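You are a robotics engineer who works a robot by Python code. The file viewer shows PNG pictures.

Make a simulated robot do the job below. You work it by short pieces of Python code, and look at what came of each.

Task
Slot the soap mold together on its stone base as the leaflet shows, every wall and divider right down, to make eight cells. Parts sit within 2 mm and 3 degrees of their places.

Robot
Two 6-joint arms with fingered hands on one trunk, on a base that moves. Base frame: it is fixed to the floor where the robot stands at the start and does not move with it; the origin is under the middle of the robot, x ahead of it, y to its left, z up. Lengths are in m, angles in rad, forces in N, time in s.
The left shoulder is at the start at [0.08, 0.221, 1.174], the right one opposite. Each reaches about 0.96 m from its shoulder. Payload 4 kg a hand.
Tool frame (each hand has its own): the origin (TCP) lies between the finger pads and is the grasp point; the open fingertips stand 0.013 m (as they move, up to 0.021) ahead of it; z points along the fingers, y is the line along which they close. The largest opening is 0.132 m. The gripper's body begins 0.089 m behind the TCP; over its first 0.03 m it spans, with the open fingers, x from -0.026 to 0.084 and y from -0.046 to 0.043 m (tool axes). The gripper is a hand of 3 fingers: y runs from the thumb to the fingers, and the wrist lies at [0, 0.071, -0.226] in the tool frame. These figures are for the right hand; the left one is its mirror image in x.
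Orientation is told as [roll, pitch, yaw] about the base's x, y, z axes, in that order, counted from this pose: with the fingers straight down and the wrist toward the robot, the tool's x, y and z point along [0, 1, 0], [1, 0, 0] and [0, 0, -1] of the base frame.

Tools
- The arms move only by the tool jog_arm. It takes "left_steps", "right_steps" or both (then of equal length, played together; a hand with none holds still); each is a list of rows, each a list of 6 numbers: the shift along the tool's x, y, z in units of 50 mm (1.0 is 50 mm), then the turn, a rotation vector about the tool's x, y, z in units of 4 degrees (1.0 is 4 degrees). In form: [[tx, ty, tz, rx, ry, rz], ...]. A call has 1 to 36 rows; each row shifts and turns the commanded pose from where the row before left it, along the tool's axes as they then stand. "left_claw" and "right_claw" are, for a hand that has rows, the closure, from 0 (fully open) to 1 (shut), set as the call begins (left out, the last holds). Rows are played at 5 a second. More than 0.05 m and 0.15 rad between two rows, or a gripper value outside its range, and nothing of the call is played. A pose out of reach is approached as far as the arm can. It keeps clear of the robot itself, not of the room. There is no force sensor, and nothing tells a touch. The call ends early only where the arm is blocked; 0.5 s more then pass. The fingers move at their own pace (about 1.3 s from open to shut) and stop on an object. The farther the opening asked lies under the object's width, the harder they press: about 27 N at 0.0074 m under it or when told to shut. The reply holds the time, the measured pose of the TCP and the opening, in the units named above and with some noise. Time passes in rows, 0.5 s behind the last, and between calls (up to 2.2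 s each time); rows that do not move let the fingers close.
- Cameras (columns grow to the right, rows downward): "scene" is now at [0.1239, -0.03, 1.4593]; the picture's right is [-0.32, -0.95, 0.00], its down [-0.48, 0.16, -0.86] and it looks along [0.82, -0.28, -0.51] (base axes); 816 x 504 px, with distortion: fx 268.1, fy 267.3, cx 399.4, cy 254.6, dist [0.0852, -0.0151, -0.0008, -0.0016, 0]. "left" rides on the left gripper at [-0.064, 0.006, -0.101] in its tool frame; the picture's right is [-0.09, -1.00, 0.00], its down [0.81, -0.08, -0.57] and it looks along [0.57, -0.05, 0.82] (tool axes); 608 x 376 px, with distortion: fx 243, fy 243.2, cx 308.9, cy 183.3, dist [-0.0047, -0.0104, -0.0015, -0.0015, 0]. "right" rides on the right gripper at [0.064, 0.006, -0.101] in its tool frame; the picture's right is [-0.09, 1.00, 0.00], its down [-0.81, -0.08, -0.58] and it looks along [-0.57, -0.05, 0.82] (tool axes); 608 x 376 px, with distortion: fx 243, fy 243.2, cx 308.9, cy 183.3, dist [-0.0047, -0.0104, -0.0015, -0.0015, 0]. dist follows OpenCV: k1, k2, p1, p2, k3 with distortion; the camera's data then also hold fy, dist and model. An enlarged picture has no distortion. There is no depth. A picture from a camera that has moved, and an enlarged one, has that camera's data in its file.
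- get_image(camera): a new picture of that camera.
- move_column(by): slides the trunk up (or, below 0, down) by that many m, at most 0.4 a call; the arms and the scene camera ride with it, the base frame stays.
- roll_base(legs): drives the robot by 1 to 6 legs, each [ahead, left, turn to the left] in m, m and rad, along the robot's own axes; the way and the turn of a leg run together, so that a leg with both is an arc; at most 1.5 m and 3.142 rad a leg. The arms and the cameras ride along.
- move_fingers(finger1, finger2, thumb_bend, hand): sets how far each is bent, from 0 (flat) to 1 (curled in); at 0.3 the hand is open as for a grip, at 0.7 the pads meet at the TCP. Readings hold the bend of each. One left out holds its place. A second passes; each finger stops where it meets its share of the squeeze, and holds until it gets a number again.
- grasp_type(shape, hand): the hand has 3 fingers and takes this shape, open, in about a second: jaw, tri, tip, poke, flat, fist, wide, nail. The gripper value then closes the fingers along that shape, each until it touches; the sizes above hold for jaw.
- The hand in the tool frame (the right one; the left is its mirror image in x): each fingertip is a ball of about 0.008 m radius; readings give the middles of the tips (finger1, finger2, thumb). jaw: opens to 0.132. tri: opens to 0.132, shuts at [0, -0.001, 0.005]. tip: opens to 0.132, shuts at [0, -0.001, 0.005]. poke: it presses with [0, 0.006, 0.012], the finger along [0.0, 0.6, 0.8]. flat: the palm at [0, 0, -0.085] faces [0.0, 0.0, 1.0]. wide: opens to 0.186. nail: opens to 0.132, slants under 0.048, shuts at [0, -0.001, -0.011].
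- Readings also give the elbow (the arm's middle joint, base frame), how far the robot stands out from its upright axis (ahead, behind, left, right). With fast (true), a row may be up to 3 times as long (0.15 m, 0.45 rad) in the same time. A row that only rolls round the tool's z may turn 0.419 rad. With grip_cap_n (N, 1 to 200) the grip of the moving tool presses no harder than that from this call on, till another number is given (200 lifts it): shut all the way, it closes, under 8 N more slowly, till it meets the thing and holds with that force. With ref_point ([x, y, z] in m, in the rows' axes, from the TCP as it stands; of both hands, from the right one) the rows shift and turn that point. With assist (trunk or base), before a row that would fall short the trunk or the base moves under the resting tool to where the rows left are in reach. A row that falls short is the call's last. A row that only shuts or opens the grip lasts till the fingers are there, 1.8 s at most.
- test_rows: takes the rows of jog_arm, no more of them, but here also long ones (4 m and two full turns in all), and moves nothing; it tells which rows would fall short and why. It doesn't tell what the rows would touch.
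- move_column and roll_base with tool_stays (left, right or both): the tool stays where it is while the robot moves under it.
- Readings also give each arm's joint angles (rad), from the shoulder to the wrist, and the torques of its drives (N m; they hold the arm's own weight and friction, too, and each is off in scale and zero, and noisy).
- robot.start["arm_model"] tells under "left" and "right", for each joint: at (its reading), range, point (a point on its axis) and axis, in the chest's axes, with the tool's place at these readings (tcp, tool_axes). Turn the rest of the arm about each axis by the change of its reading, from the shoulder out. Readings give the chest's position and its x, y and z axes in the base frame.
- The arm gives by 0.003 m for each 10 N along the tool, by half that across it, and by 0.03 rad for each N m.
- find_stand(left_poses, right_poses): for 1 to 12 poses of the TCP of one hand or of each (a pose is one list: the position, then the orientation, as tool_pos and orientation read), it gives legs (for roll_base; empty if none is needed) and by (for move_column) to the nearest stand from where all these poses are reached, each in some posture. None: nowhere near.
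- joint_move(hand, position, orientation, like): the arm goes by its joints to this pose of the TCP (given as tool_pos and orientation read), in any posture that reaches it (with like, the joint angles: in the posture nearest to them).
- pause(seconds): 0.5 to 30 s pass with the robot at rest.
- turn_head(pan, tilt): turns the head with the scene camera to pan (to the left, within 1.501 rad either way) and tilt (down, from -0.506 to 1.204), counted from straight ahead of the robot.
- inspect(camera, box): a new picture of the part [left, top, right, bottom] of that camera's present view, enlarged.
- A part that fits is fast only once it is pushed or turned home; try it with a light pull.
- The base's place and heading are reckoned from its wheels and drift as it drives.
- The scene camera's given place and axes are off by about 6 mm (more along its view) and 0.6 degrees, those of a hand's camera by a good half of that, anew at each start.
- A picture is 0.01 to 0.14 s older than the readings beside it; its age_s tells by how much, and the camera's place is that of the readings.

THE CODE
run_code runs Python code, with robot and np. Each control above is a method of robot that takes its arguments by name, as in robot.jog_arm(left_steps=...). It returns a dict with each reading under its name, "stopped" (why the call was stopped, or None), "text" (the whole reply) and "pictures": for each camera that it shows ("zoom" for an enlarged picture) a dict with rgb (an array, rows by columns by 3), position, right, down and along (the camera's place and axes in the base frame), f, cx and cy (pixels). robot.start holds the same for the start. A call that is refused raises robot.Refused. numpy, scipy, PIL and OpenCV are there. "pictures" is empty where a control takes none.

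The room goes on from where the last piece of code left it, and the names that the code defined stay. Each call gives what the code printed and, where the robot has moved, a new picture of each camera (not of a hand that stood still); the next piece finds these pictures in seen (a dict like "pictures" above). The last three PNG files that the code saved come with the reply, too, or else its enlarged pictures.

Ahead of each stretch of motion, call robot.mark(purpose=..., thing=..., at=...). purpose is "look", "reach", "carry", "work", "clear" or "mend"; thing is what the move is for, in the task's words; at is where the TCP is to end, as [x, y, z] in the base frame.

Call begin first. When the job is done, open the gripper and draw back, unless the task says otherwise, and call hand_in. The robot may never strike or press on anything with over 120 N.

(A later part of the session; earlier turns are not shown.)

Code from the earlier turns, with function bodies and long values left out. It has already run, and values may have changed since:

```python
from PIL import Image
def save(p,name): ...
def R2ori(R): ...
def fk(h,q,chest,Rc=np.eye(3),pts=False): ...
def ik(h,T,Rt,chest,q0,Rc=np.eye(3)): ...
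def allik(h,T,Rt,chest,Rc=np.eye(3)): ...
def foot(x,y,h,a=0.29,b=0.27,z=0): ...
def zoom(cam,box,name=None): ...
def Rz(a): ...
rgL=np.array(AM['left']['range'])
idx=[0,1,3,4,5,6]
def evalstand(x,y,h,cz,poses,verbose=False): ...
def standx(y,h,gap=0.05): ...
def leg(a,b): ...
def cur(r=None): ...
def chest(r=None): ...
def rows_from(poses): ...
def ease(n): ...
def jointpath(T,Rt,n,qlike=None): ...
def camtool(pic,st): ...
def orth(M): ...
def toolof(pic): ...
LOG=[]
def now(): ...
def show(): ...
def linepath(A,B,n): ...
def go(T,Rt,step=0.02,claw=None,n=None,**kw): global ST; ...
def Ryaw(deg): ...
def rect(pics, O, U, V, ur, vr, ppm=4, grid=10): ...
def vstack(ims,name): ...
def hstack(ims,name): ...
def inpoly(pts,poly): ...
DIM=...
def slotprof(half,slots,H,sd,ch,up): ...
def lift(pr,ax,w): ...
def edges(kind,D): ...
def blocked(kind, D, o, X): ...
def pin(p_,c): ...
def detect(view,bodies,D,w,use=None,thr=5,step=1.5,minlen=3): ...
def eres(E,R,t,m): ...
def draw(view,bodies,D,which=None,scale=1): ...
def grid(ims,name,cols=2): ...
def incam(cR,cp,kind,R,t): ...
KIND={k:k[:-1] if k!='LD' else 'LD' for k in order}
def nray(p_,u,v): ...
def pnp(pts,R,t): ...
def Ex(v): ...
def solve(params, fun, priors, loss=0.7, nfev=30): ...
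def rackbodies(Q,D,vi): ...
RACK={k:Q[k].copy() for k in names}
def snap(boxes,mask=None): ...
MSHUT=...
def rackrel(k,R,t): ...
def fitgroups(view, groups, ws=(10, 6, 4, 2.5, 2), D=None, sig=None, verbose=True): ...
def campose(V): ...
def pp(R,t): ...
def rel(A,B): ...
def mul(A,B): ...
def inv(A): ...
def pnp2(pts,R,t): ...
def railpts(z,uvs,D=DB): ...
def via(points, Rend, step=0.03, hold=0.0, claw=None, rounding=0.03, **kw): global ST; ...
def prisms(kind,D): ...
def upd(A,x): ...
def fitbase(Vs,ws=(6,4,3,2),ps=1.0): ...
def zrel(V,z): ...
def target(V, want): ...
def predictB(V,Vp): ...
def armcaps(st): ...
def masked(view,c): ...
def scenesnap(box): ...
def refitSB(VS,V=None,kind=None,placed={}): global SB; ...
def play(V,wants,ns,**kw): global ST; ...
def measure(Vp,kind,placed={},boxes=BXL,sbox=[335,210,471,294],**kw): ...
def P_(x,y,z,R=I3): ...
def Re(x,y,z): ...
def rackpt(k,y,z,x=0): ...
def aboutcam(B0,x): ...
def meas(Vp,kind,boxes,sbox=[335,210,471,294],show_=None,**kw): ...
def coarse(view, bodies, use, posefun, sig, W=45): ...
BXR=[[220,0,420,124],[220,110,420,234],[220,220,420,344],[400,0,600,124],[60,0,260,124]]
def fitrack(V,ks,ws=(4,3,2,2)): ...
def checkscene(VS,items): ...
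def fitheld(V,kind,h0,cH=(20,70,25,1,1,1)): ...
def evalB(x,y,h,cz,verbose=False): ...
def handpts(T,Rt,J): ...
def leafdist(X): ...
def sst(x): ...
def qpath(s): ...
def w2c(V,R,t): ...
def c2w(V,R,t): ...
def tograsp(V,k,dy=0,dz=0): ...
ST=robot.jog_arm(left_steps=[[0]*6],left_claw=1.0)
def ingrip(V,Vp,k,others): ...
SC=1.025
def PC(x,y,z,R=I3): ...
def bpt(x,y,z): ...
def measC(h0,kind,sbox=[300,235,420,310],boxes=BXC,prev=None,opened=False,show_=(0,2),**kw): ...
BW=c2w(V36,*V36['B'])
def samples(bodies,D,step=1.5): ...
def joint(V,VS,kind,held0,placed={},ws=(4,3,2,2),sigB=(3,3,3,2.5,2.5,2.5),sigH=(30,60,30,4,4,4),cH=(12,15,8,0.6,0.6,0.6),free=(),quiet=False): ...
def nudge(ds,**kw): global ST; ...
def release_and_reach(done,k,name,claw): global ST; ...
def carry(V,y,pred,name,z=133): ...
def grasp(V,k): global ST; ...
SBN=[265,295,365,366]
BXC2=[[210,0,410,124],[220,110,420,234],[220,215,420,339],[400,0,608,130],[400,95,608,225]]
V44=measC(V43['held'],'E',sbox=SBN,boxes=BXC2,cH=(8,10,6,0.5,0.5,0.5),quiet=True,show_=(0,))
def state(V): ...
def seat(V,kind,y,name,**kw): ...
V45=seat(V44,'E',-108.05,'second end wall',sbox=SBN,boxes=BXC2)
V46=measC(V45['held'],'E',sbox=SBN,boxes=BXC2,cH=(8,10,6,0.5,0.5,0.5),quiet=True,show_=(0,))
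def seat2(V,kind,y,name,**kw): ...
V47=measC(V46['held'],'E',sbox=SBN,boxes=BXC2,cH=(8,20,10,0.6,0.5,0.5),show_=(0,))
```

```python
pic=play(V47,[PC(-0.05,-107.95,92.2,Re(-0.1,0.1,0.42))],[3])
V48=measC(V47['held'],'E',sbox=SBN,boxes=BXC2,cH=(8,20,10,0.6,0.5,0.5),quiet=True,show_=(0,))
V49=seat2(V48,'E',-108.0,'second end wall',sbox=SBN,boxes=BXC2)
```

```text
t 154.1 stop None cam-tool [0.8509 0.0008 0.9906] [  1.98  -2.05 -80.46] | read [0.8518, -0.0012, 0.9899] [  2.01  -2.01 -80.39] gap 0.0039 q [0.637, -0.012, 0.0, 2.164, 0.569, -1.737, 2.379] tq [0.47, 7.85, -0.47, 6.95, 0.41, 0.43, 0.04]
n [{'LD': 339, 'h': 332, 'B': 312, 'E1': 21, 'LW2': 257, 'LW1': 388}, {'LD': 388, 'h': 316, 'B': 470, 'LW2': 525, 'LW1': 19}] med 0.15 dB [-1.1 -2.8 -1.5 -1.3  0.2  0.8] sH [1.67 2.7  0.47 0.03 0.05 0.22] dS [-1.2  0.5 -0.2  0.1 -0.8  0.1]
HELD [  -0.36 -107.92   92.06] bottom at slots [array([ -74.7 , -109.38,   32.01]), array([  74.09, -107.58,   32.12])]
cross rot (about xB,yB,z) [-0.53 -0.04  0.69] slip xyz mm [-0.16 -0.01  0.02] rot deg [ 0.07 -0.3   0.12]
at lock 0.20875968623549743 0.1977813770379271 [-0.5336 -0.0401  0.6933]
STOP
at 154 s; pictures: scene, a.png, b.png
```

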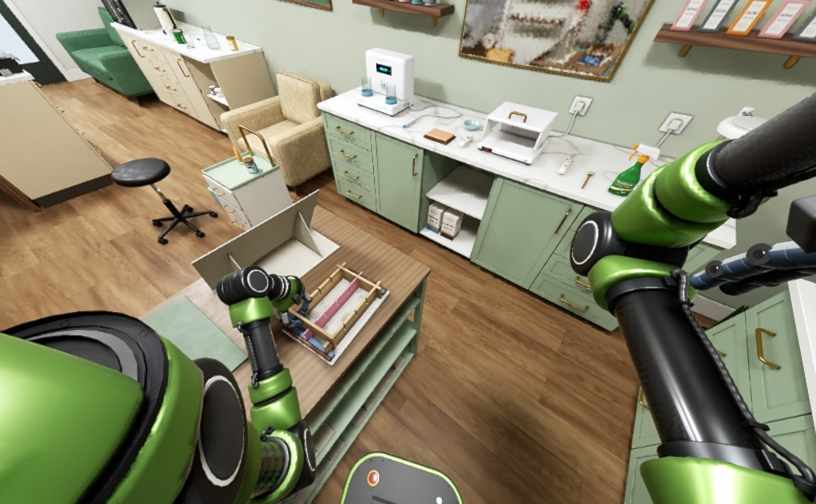

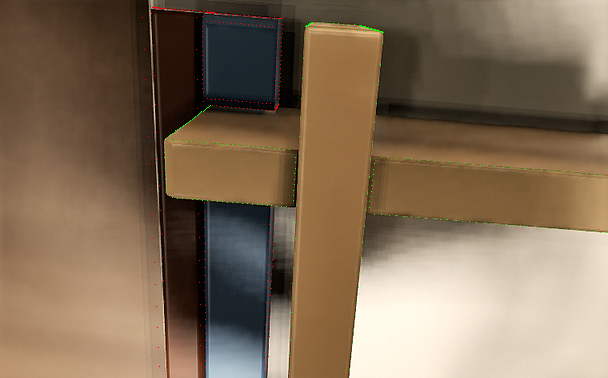

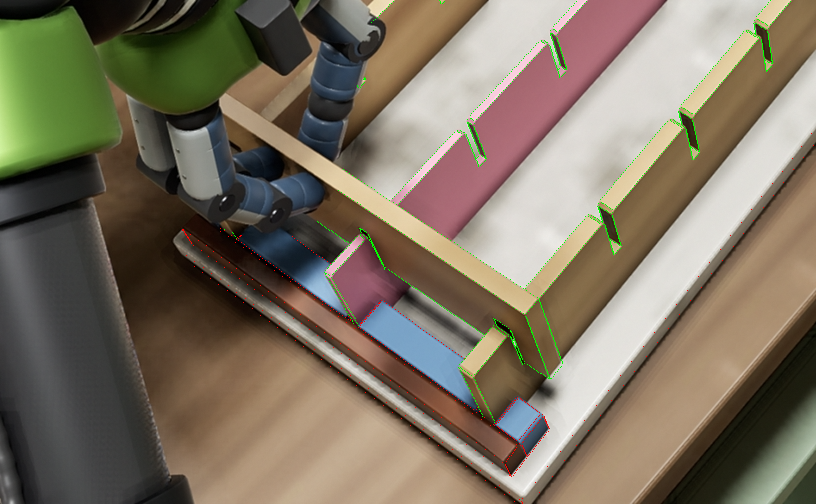

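```python
robot.mark(purpose='work',thing='second end wall',at=(now()[0]-[0,0,0.033]).tolist())
Rq=Re(-0.3,0,0.42)
pic=play(V48,[PC(-0.15,-107.85,91.2,Rq),PC(-0.15,-107.85,87,Rq),PC(-0.15,-107.85,81,Rq)],[1,2,2])
V49=measC(V48['held'],'E',sbox=SBN,boxes=BXC2,cH=(22,20,10,0.6,0.5,0.5),quiet=True,show_=(0,))
def finish(V,kind,**kw):
    t,e,bot,mid=state(V)
    if t[2]>83 or abs(e[1])>1.0: print('STOP');return V
    d=(t[2]-59.6)*SC+1.0
    nudge([(0,0,-d*f) for f in (0.18,0.22,0.22,0.17,0.13,0.08)])
    return measC(V['held'],kind,cH=(22,15,8,0.5,0.5,0.5),show_=(0,),**kw)
V50=finish(V49,'E',sbox=SBN,boxes=BXC2)
```

```text
t 155.7 stop None cam-tool [0.8519 0.001  0.9791] [  2.01  -1.92 -80.42] | read [0.8527, 0.0, 0.9799] [  2.01  -2.01 -80.39] gap 0.0039 q [0.637, -0.03, 0.0, 2.145, 0.567, -1.707, 2.36] tq [-0.09, 7.29, -0.44, 7.64, 0.28, 0.3, 0.02]
n [{'LD': 275, 'h': 333, 'B': 298, 'E1': 19, 'LW2': 252, 'LW1': 378}, {'LD': 390, 'h': 293, 'B': 438, 'LW2': 527, 'LW1': 3}] med 0.16 dB [-0.6 -1.5 -0.6 -1.1 -0.   0.9] sH [1.75 2.1  0.45 0.03 0.06 0.23] dS [-1.4  0.4  0.1  0.1 -0.8  0.1]
HELD [   0.45 -107.86   80.79] bottom at slots [array([ -74.01, -108.84,   20.86]), array([  74.79, -108.04,   20.71])]
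cross rot (about xB,yB,z) [-0.55  0.06  0.31] slip xyz mm [ 0.08  0.03 -0.11] rot deg [-0.21 -0.12 -0.37]
t 157.2 stop None cam-tool [0.8494 0.0003 0.9555] [  1.92  -2.04 -80.45] | read [0.8507, 0.0001, 0.9567] [  2.01  -1.89 -80.39] gap 0.0039 q [0.637, -0.051, 0.0, 2.1, 0.564, -1.649, 2.323] tq [0.0, 7.2, -0.44, 6.81, 0.33, 0.33, 0.0]
n [{'LD': 240, 'h': 324, 'B': 244, 'E1': 8, 'LW2': 277, 'LW1': 424}, {'LD': 396, 'h': 227, 'B': 405, 'LW2': 538}] med 0.17 dB [-2.  -1.7 -1.  -3.2 -0.3 -1. ] sH [1.99 2.21 0.49 0.03 0.06 0.24] dS [-1.4  0.4  0.2  0.  -0.6  0.1]
   LW1 xyz mm [-74.39  -0.29  59.59] rot deg [0.   0.03 0.01]
   LW2 xyz mm [74.5   0.47 59.6 ] rot deg [ 0.   -0.11  0.01]
   LD xyz mm [-0.02  0.19 59.58] rot deg [ 0.01 -0.5  -0.02]
   E1 xyz mm [  0.16 107.97  59.7 ] rot deg [  0.    -0.03 -89.8 ]
HELD [  -0.15 -107.56   59.54] bottom at slots [array([ -74.47, -108.95,   -0.54]), array([  74.33, -108.13,   -0.37])]
cross rot (about xB,yB,z) [-0.93 -0.07  0.32] slip xyz mm [-0.04 -0.12 -0.09] rot deg [ 0.23 -0.34  0.02]
at 157 s; pictures: scene, left, a.png, b.png
```

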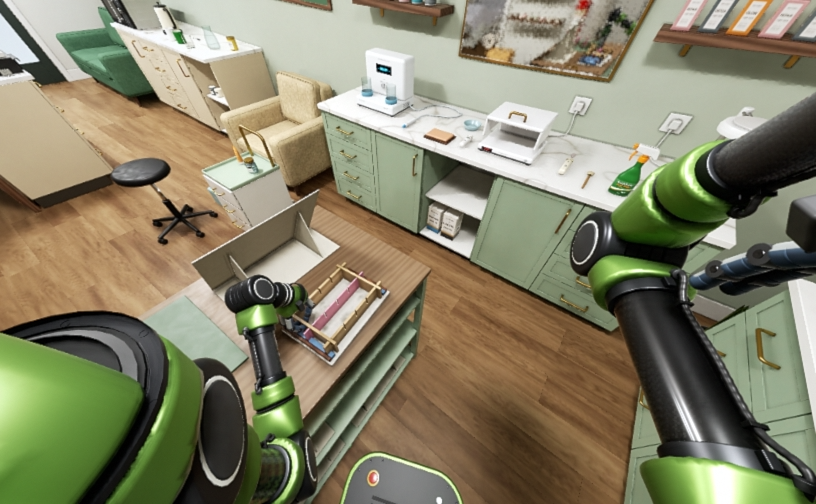

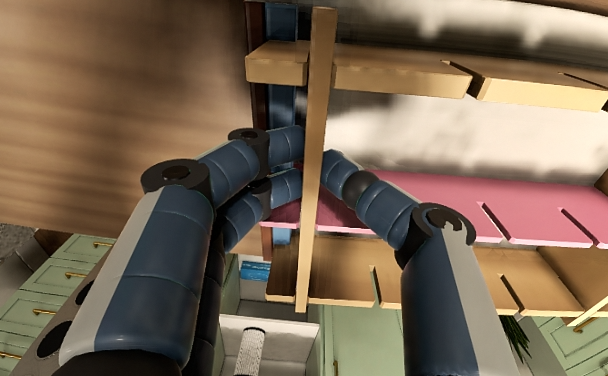

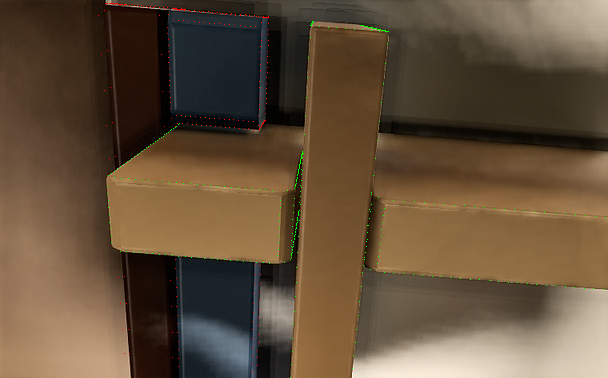

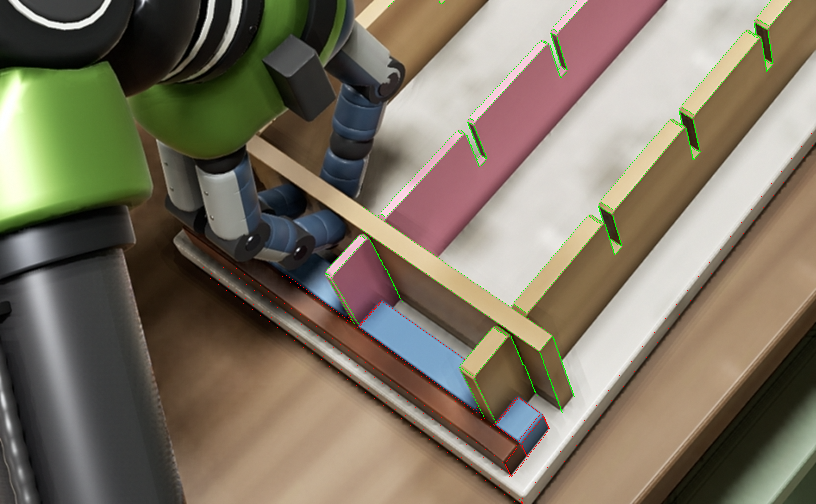

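```python
PL={'LW1':P_(-74.35,-0.35,59.6),'LW2':P_(74.4,0.4,59.6),'LD':P_(-0.1,0.1,59.6,Re(0,-0.3,0)),'E1':PC(0.1,108,59.6,Re(0,0,0.2)),'E2':PC(0,-107.8,59.6,Re(-0.4,0,0.3))}
rest=['D1','D2','D3']
V51=release_and_reach('second end wall','D1','first cross divider',0.82)
```

```text
t 158.5 stop None cam-tool [0.8496 0.0003 0.9551] [  1.98  -2.06 -80.43] | read [0.8509, 0.0001, 0.9562] [  2.01  -1.89 -80.33] gap 0.023 q [0.637, -0.052, 0.0, 2.098, 0.564, -1.649, 2.323] tq [-0.07, 7.42, -0.46, 7.42, 0.34, 0.29, 0.04]
every row is in reach 19
margin 0.16235862717630778 leaf 0.11643800733710502
t 162.6 stop None cam-tool [ 0.7096 -0.434   0.982 ] [ 0.27 -0.25  6.36] | read [0.7089, -0.4339, 0.9805] [ 0.29 -0.11  6.42] gap 0.0239 q [1.578, 0.243, 0.0, 1.806, 0.274, -1.405, 2.77] tq [0.22, 13.93, -0.5, 7.17, 0.14, 0.53, -0.02]
fit n {'D2': 307, 'D1': 401, 'D3': 17} med 0.36 {'rack': array([1.63, 1.04, 0.49, 0.04, 0.11, 0.23])}
rack world xyz mm [ 792.08 -392.81  956.76] rot deg [0.32 0.05 6.98] cam in rack [-79.75 -92.06 122.73]
base vs first xyz mm [-0.18 -0.72  0.29] rot deg [ 0.01  0.   -0.01]
LW1 xyz mm [-74.24  -0.77  59.31] rot deg [-0.03  0.12  0.05]
LW2 xyz mm [74.68  0.01 59.14] rot deg [ 0.07  0.18 -0.02]
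LD xyz mm [ 0.01 -0.37 58.96] rot deg [ 0.04 -0.17 -0.01]
E1 xyz mm [ -0.01 108.01  58.49] rot deg [ -0.02  -0.04 -89.75]
E2 xyz mm [  -0.2  -108.07   58.97] rot deg [ -0.08  -0.72 -89.72]
at 163 s; pictures: scene, left, a.png, b.png
```

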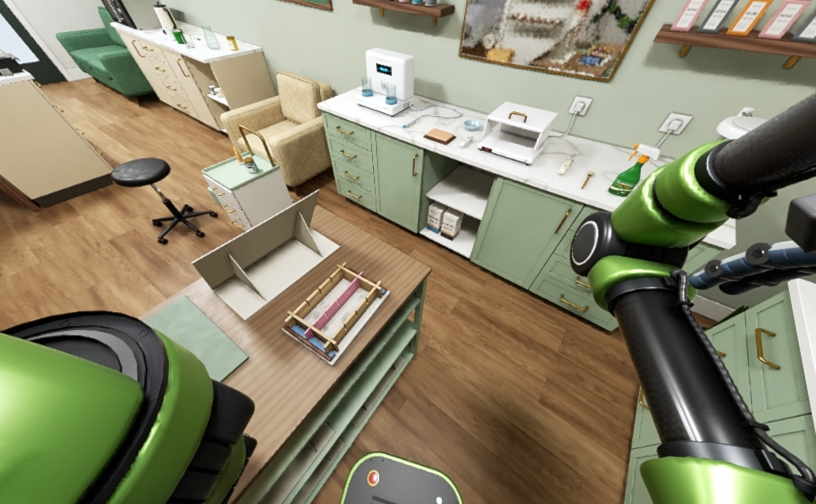

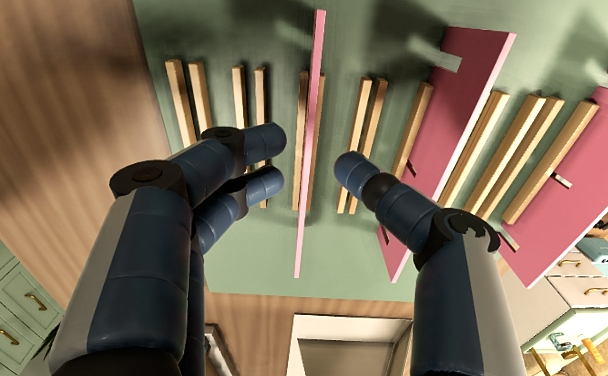

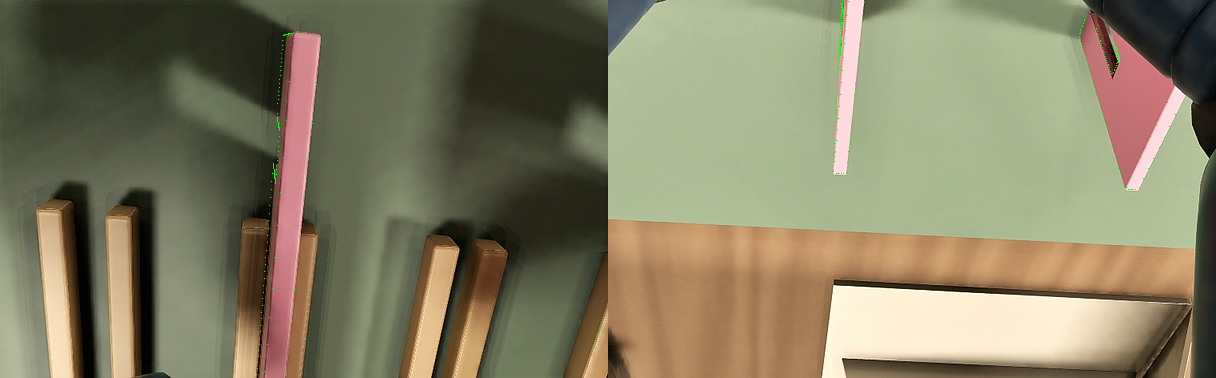

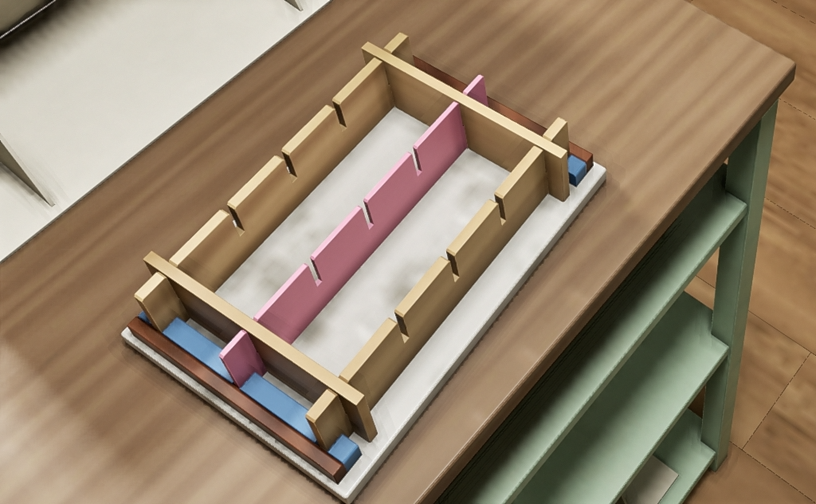

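```python
def ingrip(V,Vp,k,others):
    h0=mul(Vp['rack'],P_(RACK[k][0],0,0));b=fitheld(V,KIND[k],h0,cH=(6,15,4,1.2,0.5,0.6));V['rack']=Vp['rack']
    print('held rel rack',pp(*rel(V['rack'],V['held'])));return b
V52=grasp(V51,'D1')
T,Rt=now();robot.mark(purpose='carry',thing='first cross divider',at=bpt(-30,53,48).tolist())
pic=go(T+[0,0,0.075],Rt,step=0.015)
V53=snap(BXR[:3],MSHUT);b=fitheld(V53,'D',V52['held'],cH=(30,60,20,1,1,1.5));print(pp(*rel(V52['held'],V53['held'])),ST['left_fingertips'])
grid(draw(V53,b,DIM,[0,2]),'a.png')
```

```text
t 163.8 stop None cam-tool [ 0.7107 -0.4335  0.9495] [-0.1   0.19  7.31] | read [0.709, -0.4335, 0.9491] [0.   0.34 7.39] gap 0.0239 q [1.574, 0.208, 0.0, 1.756, 0.264, -1.307, 2.763] tq [0.02, 13.37, -0.62, 7.65, 0.19, 0.52, -0.02]
fit n {'D2': 233, 'D1': 405} med 0.39 {'rack': array([1.41, 1.01, 0.42, 0.04, 0.09, 0.2 ])}
rack world xyz mm [ 792.62 -393.44  955.85] rot deg [0.4  0.36 6.86] cam in rack [-77.5  -90.59  92.  ]
grip error [1.5 1.  1. ]
t 165.5 stop None cam-tool [ 0.7109 -0.4337  0.9493] [-0.09  0.11  7.27] | read [0.7091, -0.4337, 0.9489] [0.   0.29 7.39] gap 0.0015 q [1.574, 0.208, 0.0, 1.754, 0.264, -1.307, 2.761] tq [-0.14, 13.99, -0.44, 8.04, 0.21, 0.71, 0.03]
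[[-0.0125, 0.0063, 0.0053], [0.0123, 0.0083, 0.0048], [0.0002, -0.0068, 0.0036]]
fit n {'h': 583} med 0.18 {'held': array([8.06, 0.88, 0.32, 0.03, 0.1 , 0.72])}
held rel rack xyz mm [-83.24   0.04  -0.04] rot deg [ 0.57  2.46 -0.11]
t 166.9 stop None cam-tool [ 0.7119 -0.4342  1.0239] [-0.24  0.2   7.34] | read [0.7098, -0.4351, 1.0255] [-0.11  0.34  7.39] gap 0.0013 q [1.574, 0.279, 0.0, 1.888, 0.255, -1.504, 2.815] tq [0.09, 14.33, -0.47, 7.62, 0.18, 0.42, 0.06]
fit n {'h': 248} med 0.28 {'held': array([ 9.86, 79.02,  0.63,  0.03,  0.11,  0.86])}
xyz mm [ 0.75 -0.01 -1.33] rot deg [ 0.39 -0.62  0.31] [[-0.0125, 0.0063, 0.0053], [0.0123, 0.0083, 0.0048], [0.0002, -0.0068, 0.0036]]
at 167 s; pictures: scene, left, c.png, a.png
```

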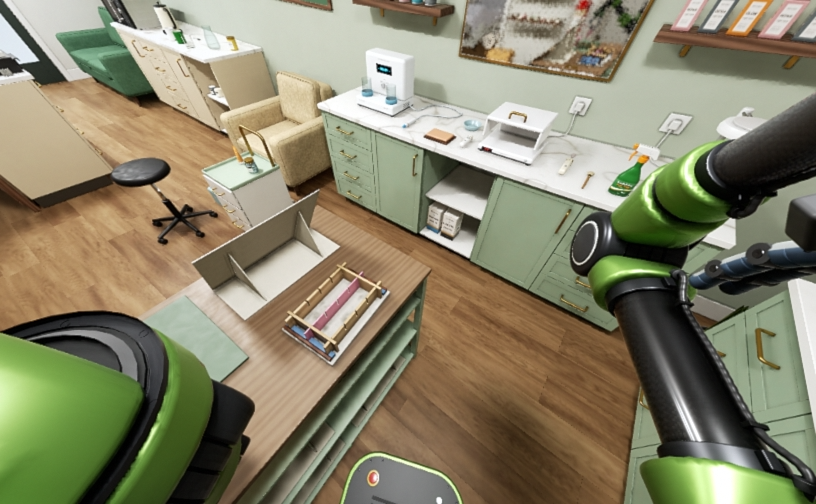

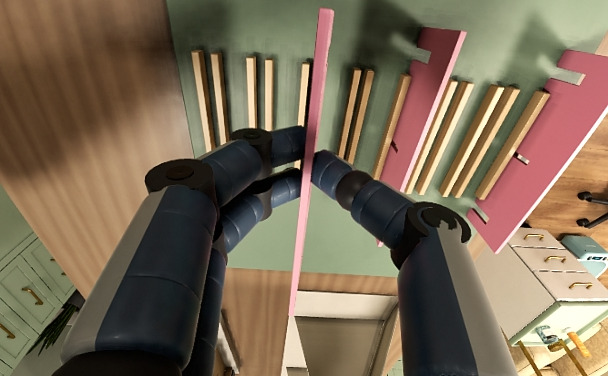

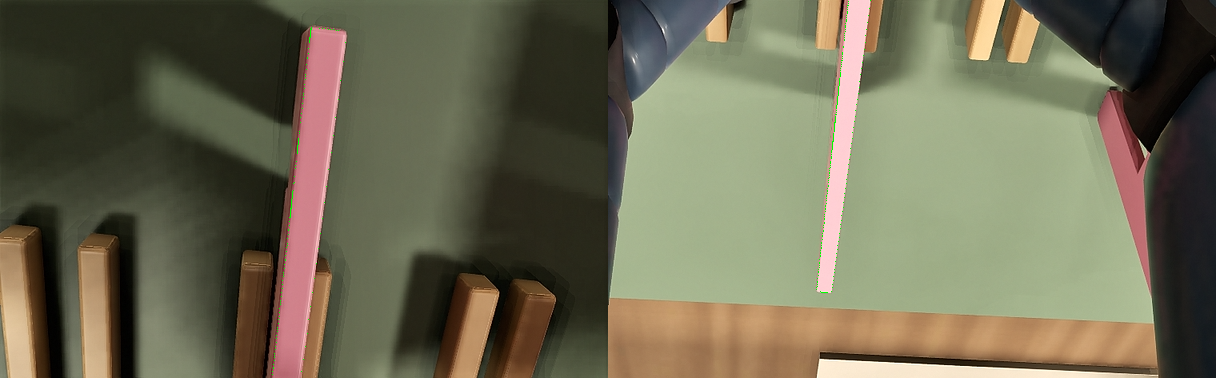

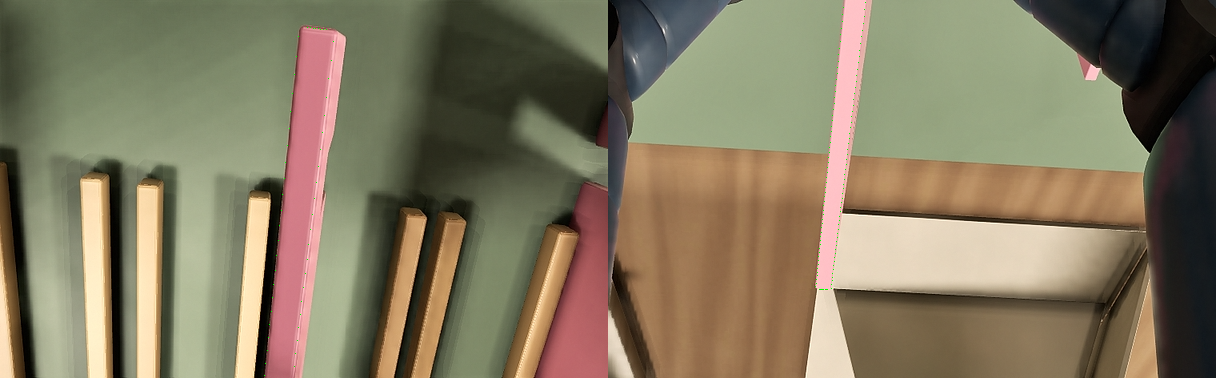

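```python
b=fitheld(V53,'D',mul(V52['held'],(Re(-0.5,5,0),np.array([0.001,0,-0.001]))),cH=(15,25,10,1,1,1));print(pp(*rel(mul(V52['rack'],P_(RACK['D1'][0],0,0)),V53['held'])))
grid(draw(V53,b,DIM,[0,2]),'c.png')
def carry2(V,y,name,z=133):
    T,Rt=now();Vv=dict(V);Vv['B']=w2c(V,*BW)
    T2,R2=target(Vv,PC(0,y,z,Re(0,0,0.3)));print(T2,np.degrees(R2ori(R2)))
    pts=[np.array([0.80,-0.30,1.045]),T2+[0.003,-0.02,0.018],T2]
    txt,ps=via(pts,R2,step=0.028,rounding=0.035,test=True);print(txt.split('\n')[0],len(ps));assert txt.startswith('every row')
    ch,Rc=chest();q=np.array(ST['left_joint angles']);mg=[];ld=[]
    for T_,R_ in ps:
        q,e=ik('left',T_,R_,ch,q,Rc);mg.append(np.minimum(q-rgL[:,0],rgL[:,1]-q)[idx].min());ld.append(leafdist(handpts(*fk('left',q,ch,Rc,True))))
    print('margin',min(mg),'leaf',min(ld));assert min(ld)>0.06 and min(mg)>0.04
    robot.mark(purpose='carry',thing=name,at=(T2-[0,0,(z-60)/1000*SC]).tolist())
    return via(pts,R2,step=0.028,rounding=0.035)
pic=carry2(V53,53,'first cross divider')
SBF=[310,255,410,326]
BXC3=[[210,0,410,124],[220,110,420,234],[220,215,420,339],[10,0,220,130],[390,0,590,124]]
V54=measC(V53['held'],'D',sbox=SBF,boxes=BXC3,show_=(0,2))
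```

```text
fit n {'h': 570} med 0.18 {'held': array([2.53, 0.86, 0.37, 0.03, 0.07, 0.38])}
xyz mm [1.83 0.17 1.17] rot deg [-0.69  5.73  0.11]
[0.8197 0.1647 1.0315] [  0.4809  -5.886  -78.2736]
every row is in reach 24
margin 0.18721674064175042 leaf 0.11660912648087284
t 172.0 stop None cam-tool [0.8183 0.1661 1.0364] [  0.4   -5.73 -78.34] | read [0.8182, 0.1647, 1.0367] [  0.46  -5.67 -78.27] gap 0.0014 q [0.297, 0.349, 0.0, 1.85, 0.34, -1.682, 2.656] tq [0.31, 15.15, -0.49, 6.98, 0.28, 0.34, -0.01]
n [{'h': 553, 'B': 150, 'E1': 212, 'LD': 197, 'LW2': 244, 'E2': 74, 'LW1': 586}, {'LD': 277, 'h': 409, 'B': 166, 'E1': 163, 'LW2': 422, 'LW1': 118}] med 0.18 dB [ 1.5 -1.3  1.4 -1.3 -1.3  0.2] sH [2.36 0.85 0.38 0.03 0.07 0.26] dS [-0.5  0.2  0.5 -0.1 -1.4  0. ]
   LW1 xyz mm [-74.51  -0.55  59.57] rot deg [-0.   -0.11 -0.02]
   LW2 xyz mm [74.62  0.04 59.59] rot deg [-0.   -0.09 -0.  ]
   LD xyz mm [-0.04 -0.23 59.58] rot deg [ 0.   -0.27 -0.  ]
   E1 xyz mm [  0.15 107.67  59.61] rot deg [  0.01  -0.24 -89.78]
   E2 xyz mm [   0.13 -107.75   59.63] rot deg [  0.   -0.3 -89.7]
HELD [ -0.03  56.06 137.35] bottom at slots [array([-74.64,  55.53,  77.61]), array([74.15, 57.23, 77.09])]
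cross rot (about xB,yB,z) [0.31 0.2  0.65] slip xyz mm [-0.54 -0.17 -0.  ] rot deg [-0.04  0.24  0.51]
at 172 s; pictures: scene, left, c.png, a.png, b.png
```

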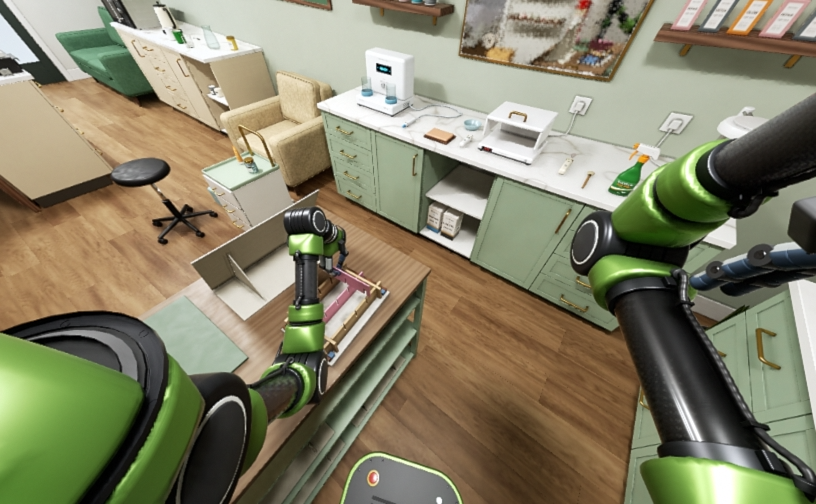

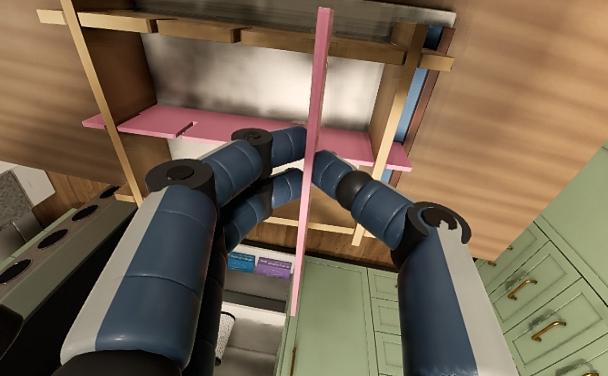

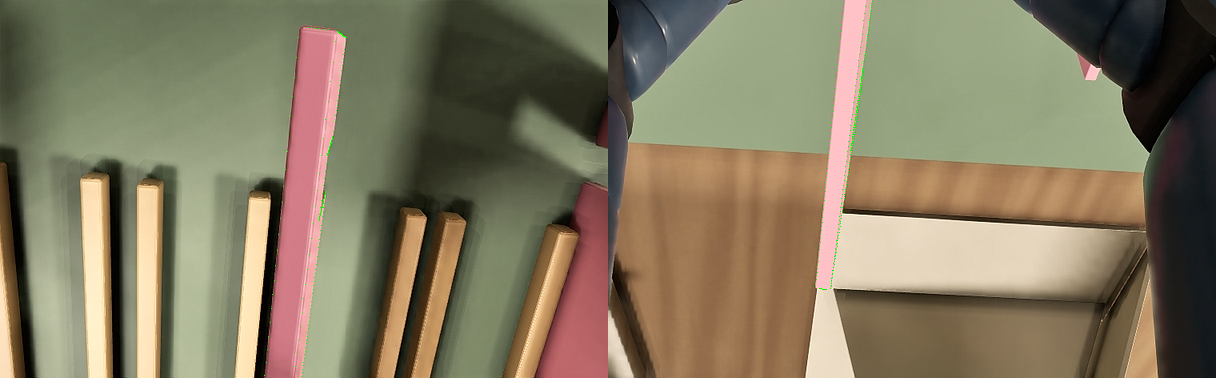

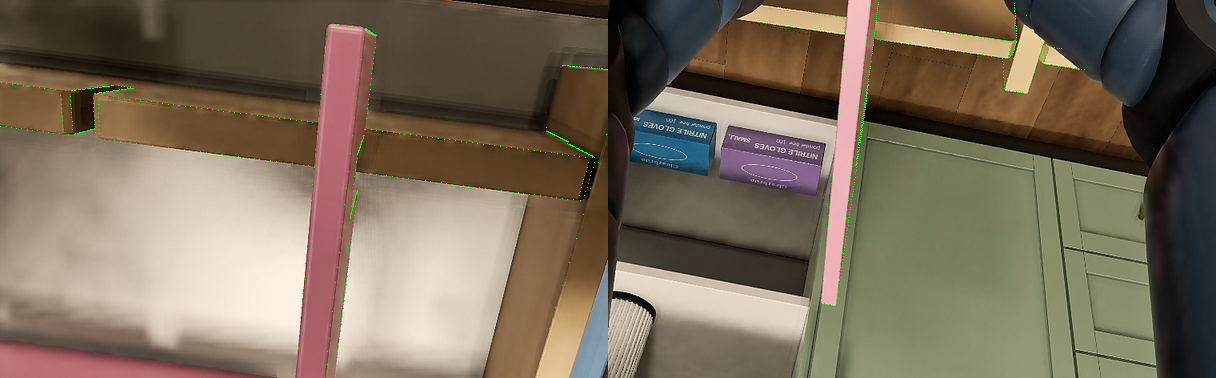

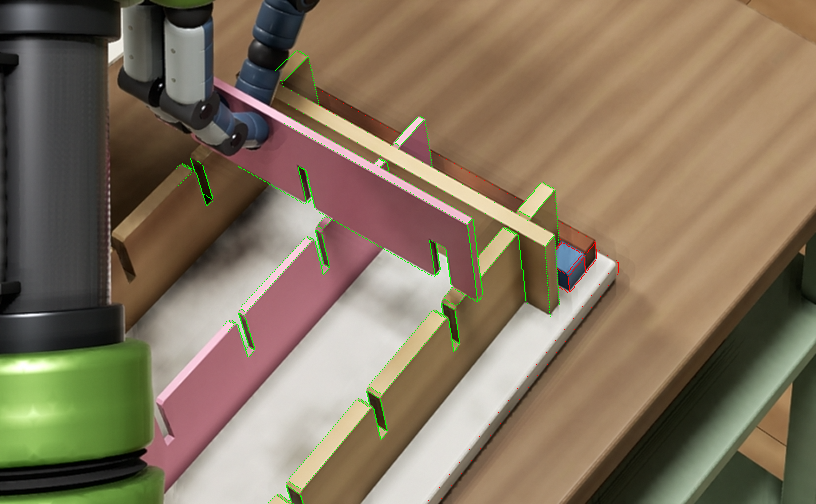

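```python
def aim(V,ys):
    p_=[V['placed'][k][1]*1000 for k in('LW1','LD','LW2')]
    return float(np.mean([q[0] for q in p_])),ys+float(np.mean([q[1] for q in p_])),float(np.degrees((p_[2][1]-p_[0][1])/148.8))
def tolock(V,ys,**kw):
    x,y,yw=aim(V,ys);print('aim',x,y,yw);Rq=Re(0,0,yw);z=state(V)[0][2]
    play(V,[PC(x,y,(z+120)/2-1,Rq),PC(x,y,120,Rq),PC(x,y,96,Rq),PC(x,y,93.3,Rq)],[2,2,4,1])
    V=measC(V['held'],'D',cH=(14,20,8,0.6,0.5,0.5),quiet=True,show_=(0,),**kw);report(V,ys);return V
def report(V,ys):
    x,y,yw=aim(V,ys);t,e,bot,mid=state(V);print('ERR x(bottom) %.2f y(mid) %.2f yaw %.2f lean %.2f pitch %.2f z %.2f'%(bot[0]-x,mid[1]-y,e[2]-yw,e[0],e[1],t[2]))
V55=tolock(V54,53,sbox=SBF,boxes=BXC3)
```

```text
aim 0.023893632453853304 52.75332016361627 0.224921889564761
t 174.1 stop None cam-tool [0.8189 0.1637 0.992 ] [  0.49  -5.74 -79.  ] | read [0.8191, 0.162, 0.9914] [  0.46  -5.67 -78.9 ] gap 0.0014 q [0.3, 0.291, 0.0, 1.789, 0.344, -1.576, 2.608] tq [-0.13, 13.73, -0.4, 7.36, 0.22, 0.42, 0.01]
n [{'LD': 24, 'B': 61, 'h': 500, 'E1': 181, 'LW2': 231, 'E2': 52, 'LW1': 526}, {'LD': 324, 'h': 341, 'B': 163, 'E1': 181, 'LW2': 388, 'LW1': 4}] med 0.16 dB [ 1.8 -2.4 -0.7 -2.  -0.9  1.1] sH [2.46 0.94 0.39 0.03 0.07 0.26] dS [-0.7  0.2  0.4 -0.  -1.1  0. ]
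HELD [ 0.47 53.06 93.08] bottom at slots [array([-74.1 ,  53.21,  33.29]), array([74.7 , 53.64, 32.88])]
cross rot (about xB,yB,z) [0.35 0.16 0.17] slip xyz mm [-0.01 -0.01 -0.04] rot deg [0.02 0.06 0.03]
ERR x(bottom) 0.27 y(mid) 0.43 yaw -0.07 lean 0.35 pitch 0.16 z 93.08
at 174 s; pictures: scene, left, a.png, b.png
```

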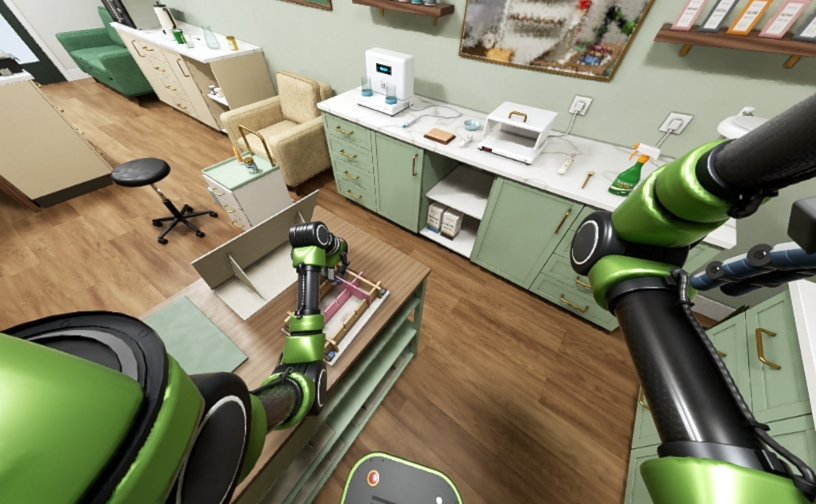

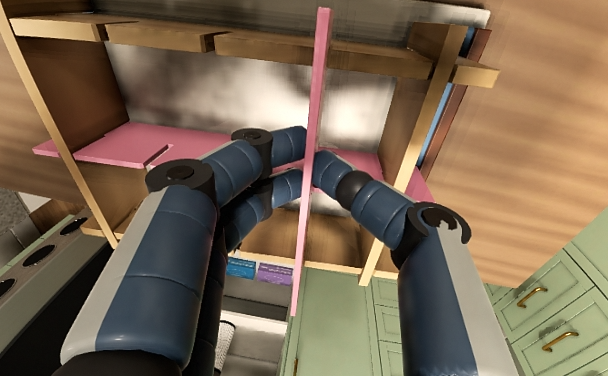

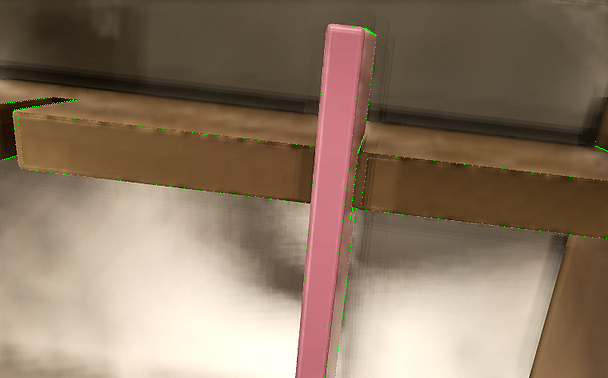

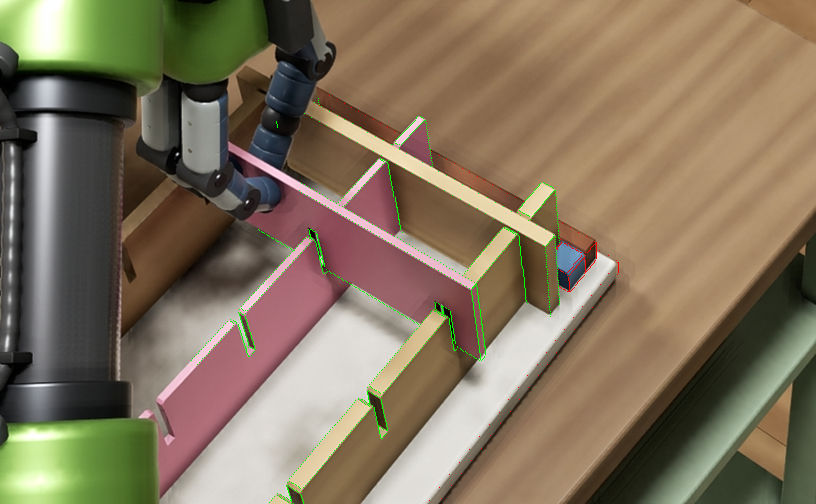

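```python
def slidein(V,ys,name,**kw):
    x,y,yw=aim(V,ys);t,e,bot,mid=state(V);dx=x-bot[0];dy=y-mid[1]
    if abs(dx)>0.9 or abs(dy)>0.9 or abs(e[2]-yw)>0.35 or abs(e[1])>0.9 or abs(t[2]-93)>2: print('STOP');return V
    robot.mark(purpose='work',thing=name,at=(now()[0]-[0,0,0.034]).tolist())
    nudge([(0.8*dx,0.8*dy,-1.0),(0,0,-2.3),(0,0,-2.7),(0,0,-3),(0,0,-3)])
    V=measC(V['held'],'D',cH=(22,15,8,0.5,0.5,0.5),quiet=True,show_=(0,),**kw);report(V,ys)
    return finish(V,'D',**kw)
V56=slidein(V55,53,'first cross divider',sbox=SBF,boxes=BXC3)
```

```text
t 175.4 stop None cam-tool [0.8198 0.1625 0.9788] [  0.47  -5.79 -78.89] | read [0.8189, 0.1623, 0.9791] [  0.46  -5.67 -78.9 ] gap 0.0018 q [0.3, 0.279, 0.0, 1.768, 0.346, -1.546, 2.595] tq [-0.02, 13.65, -0.35, 7.41, 0.25, 0.42, -0.01]
n [{'LD': 40, 'h': 487, 'E1': 164, 'B': 50, 'LW2': 260, 'E2': 33, 'LW1': 504}, {'E1': 180, 'LD': 315, 'h': 307, 'B': 157, 'LW2': 387}] med 0.16 dB [ 1.2 -1.6  0.9 -1.3 -1.8  0.2] sH [2.63 0.96 0.4  0.03 0.08 0.27] dS [-0.9  0.3  0.5  0.1 -1.1  0.1]
HELD [ 0.34 52.99 81.25] bottom at slots [array([-73.83,  52.61,  20.96]), array([74.96, 53.65, 21.54])]
cross rot (about xB,yB,z) [ 0.14 -0.22  0.4 ] slip xyz mm [-0.31 -0.06  0.15] rot deg [ 0.35 -0.19  0.23]
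ERR x(bottom) 0.49 y(mid) 0.16 yaw 0.17 lean 0.14 pitch -0.22 z 81.25
t 176.7 stop None cam-tool [0.8185 0.1634 0.9567] [  0.41  -5.72 -78.88] | read [0.8182, 0.1605, 0.9567] [  0.52  -5.5  -78.95] gap 0.0013 q [0.3, 0.26, 0.0, 1.726, 0.346, -1.487, 2.574] tq [-0.01, 13.03, -0.35, 7.1, 0.23, 0.32, 0.02]
n [{'LD': 161, 'h': 375, 'E1': 136, 'B': 16, 'LW2': 275, 'E2': 15, 'LW1': 445}, {'E1': 171, 'LD': 317, 'h': 233, 'B': 150, 'LW2': 404}] med 0.15 dB [ 0.9 -2.1  1.2 -2.3 -0.8  0.6] sH [3.59 1.61 0.44 0.03 0.09 0.34] dS [-1.2  0.3  0.5  0.  -1.   0.1]
   LW1 xyz mm [-74.37  -0.33  59.58] rot deg [-0.   -0.07  0.01]
   LW2 xyz mm [74.59  0.31 59.6 ] rot deg [ 0.   -0.24 -0.  ]
   LD xyz mm [-0.04  0.08 59.62] rot deg [ 0.   -0.28 -0.  ]
   E1 xyz mm [  0.18 107.84  59.59] rot deg [  0.01  -0.04 -89.77]
   E2 xyz mm [  -0.1  -107.81   59.6 ] rot deg [ -0.    -0.41 -89.7 ]
HELD [ 0.2  53.24 59.38] bottom at slots [array([-74.04,  52.7 ,  -0.81]), array([74.76, 53.49, -0.42])]
cross rot (about xB,yB,z) [-0.14 -0.15  0.3 ] slip xyz mm [-0.2   0.06  0.08] rot deg [ 0.02 -0.37 -0.09]
at 177 s; pictures: scene, left, a.png, b.png
```

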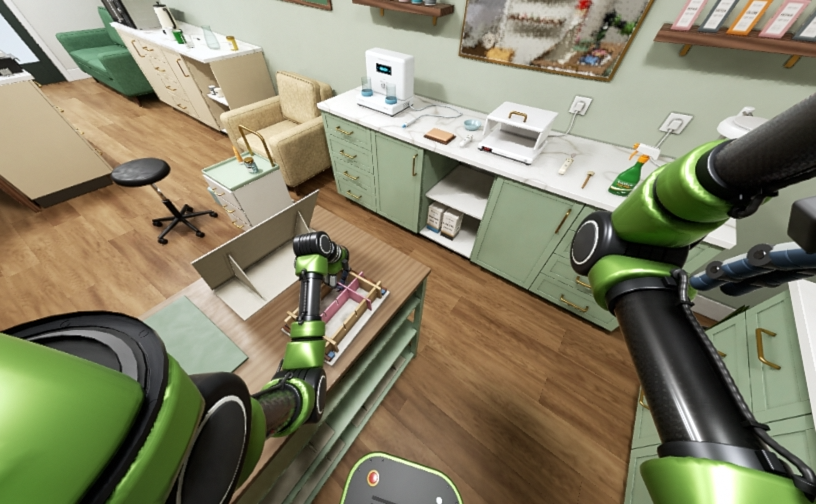

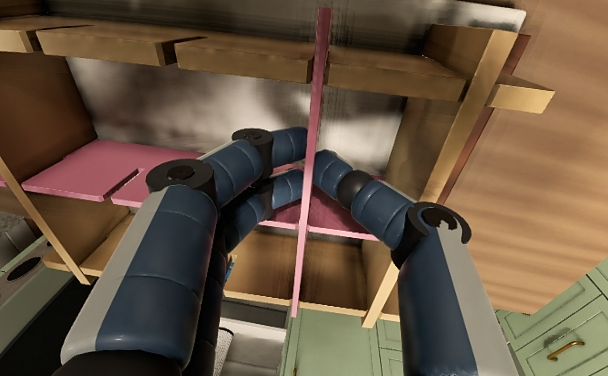

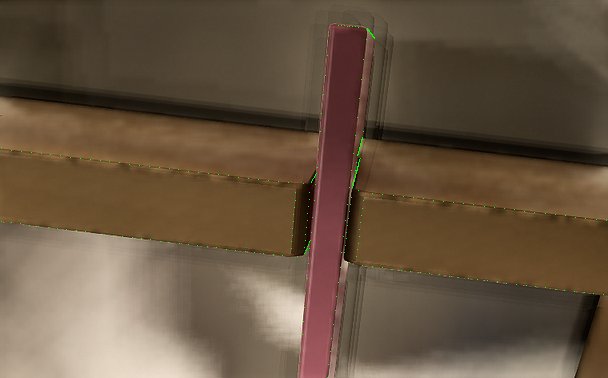

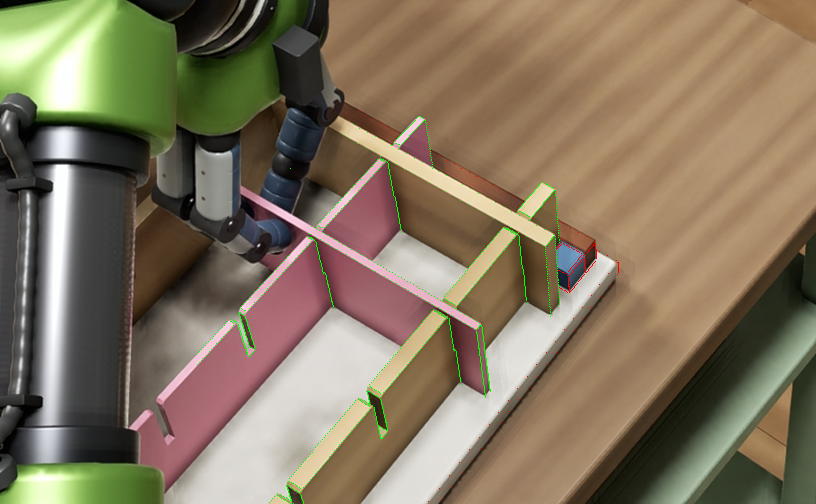

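```python
PL['D1']=PC(0.1,53.1,59.6,Re(0,0,0.3));rest=['D2','D3']
V57=release_and_reach('first cross divider','D2','second cross divider',0.82)
```

```text
t 178.0 stop None cam-tool [0.8204 0.1636 0.9546] [  0.46  -5.67 -78.89] | read [0.8199, 0.1609, 0.9555] [  0.52  -5.5  -78.95] gap 0.0242 q [0.3, 0.257, 0.0, 1.728, 0.347, -1.485, 2.573] tq [0.05, 13.69, -0.4, 7.34, 0.2, 0.34, 0.01]
every row is in reach 23
margin 0.19175487038219874 leaf 0.10812411680293477
t 183.6 stop None cam-tool [ 0.6252 -0.4462  0.9842] [-0.42 -0.43  6.82] | read [0.6242, -0.4463, 0.9843] [-0.34 -0.23  6.88] gap 0.0251 q [1.511, 0.449, 0.0, 1.51, 0.223, -1.3, 2.808] tq [-0.41, 16.93, -0.36, 8.07, 0.07, 0.39, 0.05]
fit n {'D2': 426, 'D3': 123} med 0.21 {'rack': array([1.99, 1.09, 0.45, 0.05, 0.13, 0.33])}
rack world xyz mm [ 793.02 -392.86  956.09] rot deg [0.32 0.1  6.96] cam in rack [-163.66  -92.52  126.1 ]
base vs first xyz mm [ 0.01 -0.61  0.18] rot deg [ 0.01  0.   -0.01]
LW1 xyz mm [-74.29  -0.74  59.28] rot deg [-0.02  0.14  0.03]
LW2 xyz mm [74.75 -0.04 59.22] rot deg [ 0.09  0.11 -0.04]
LD xyz mm [-0.01 -0.36 58.95] rot deg [ 0.05 -0.18 -0.01]
E1 xyz mm [ -0.04 107.98  58.6 ] rot deg [ -0.04  -0.04 -89.72]
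E2 xyz mm [  -0.24 -108.08   58.94] rot deg [ -0.1   -0.67 -89.72]
D1 xyz mm [ 0.01 53.19 58.49] rot deg [  0.03   0.05 -89.7 ]
at 184 s; pictures: scene, left, a.png, b.png
```

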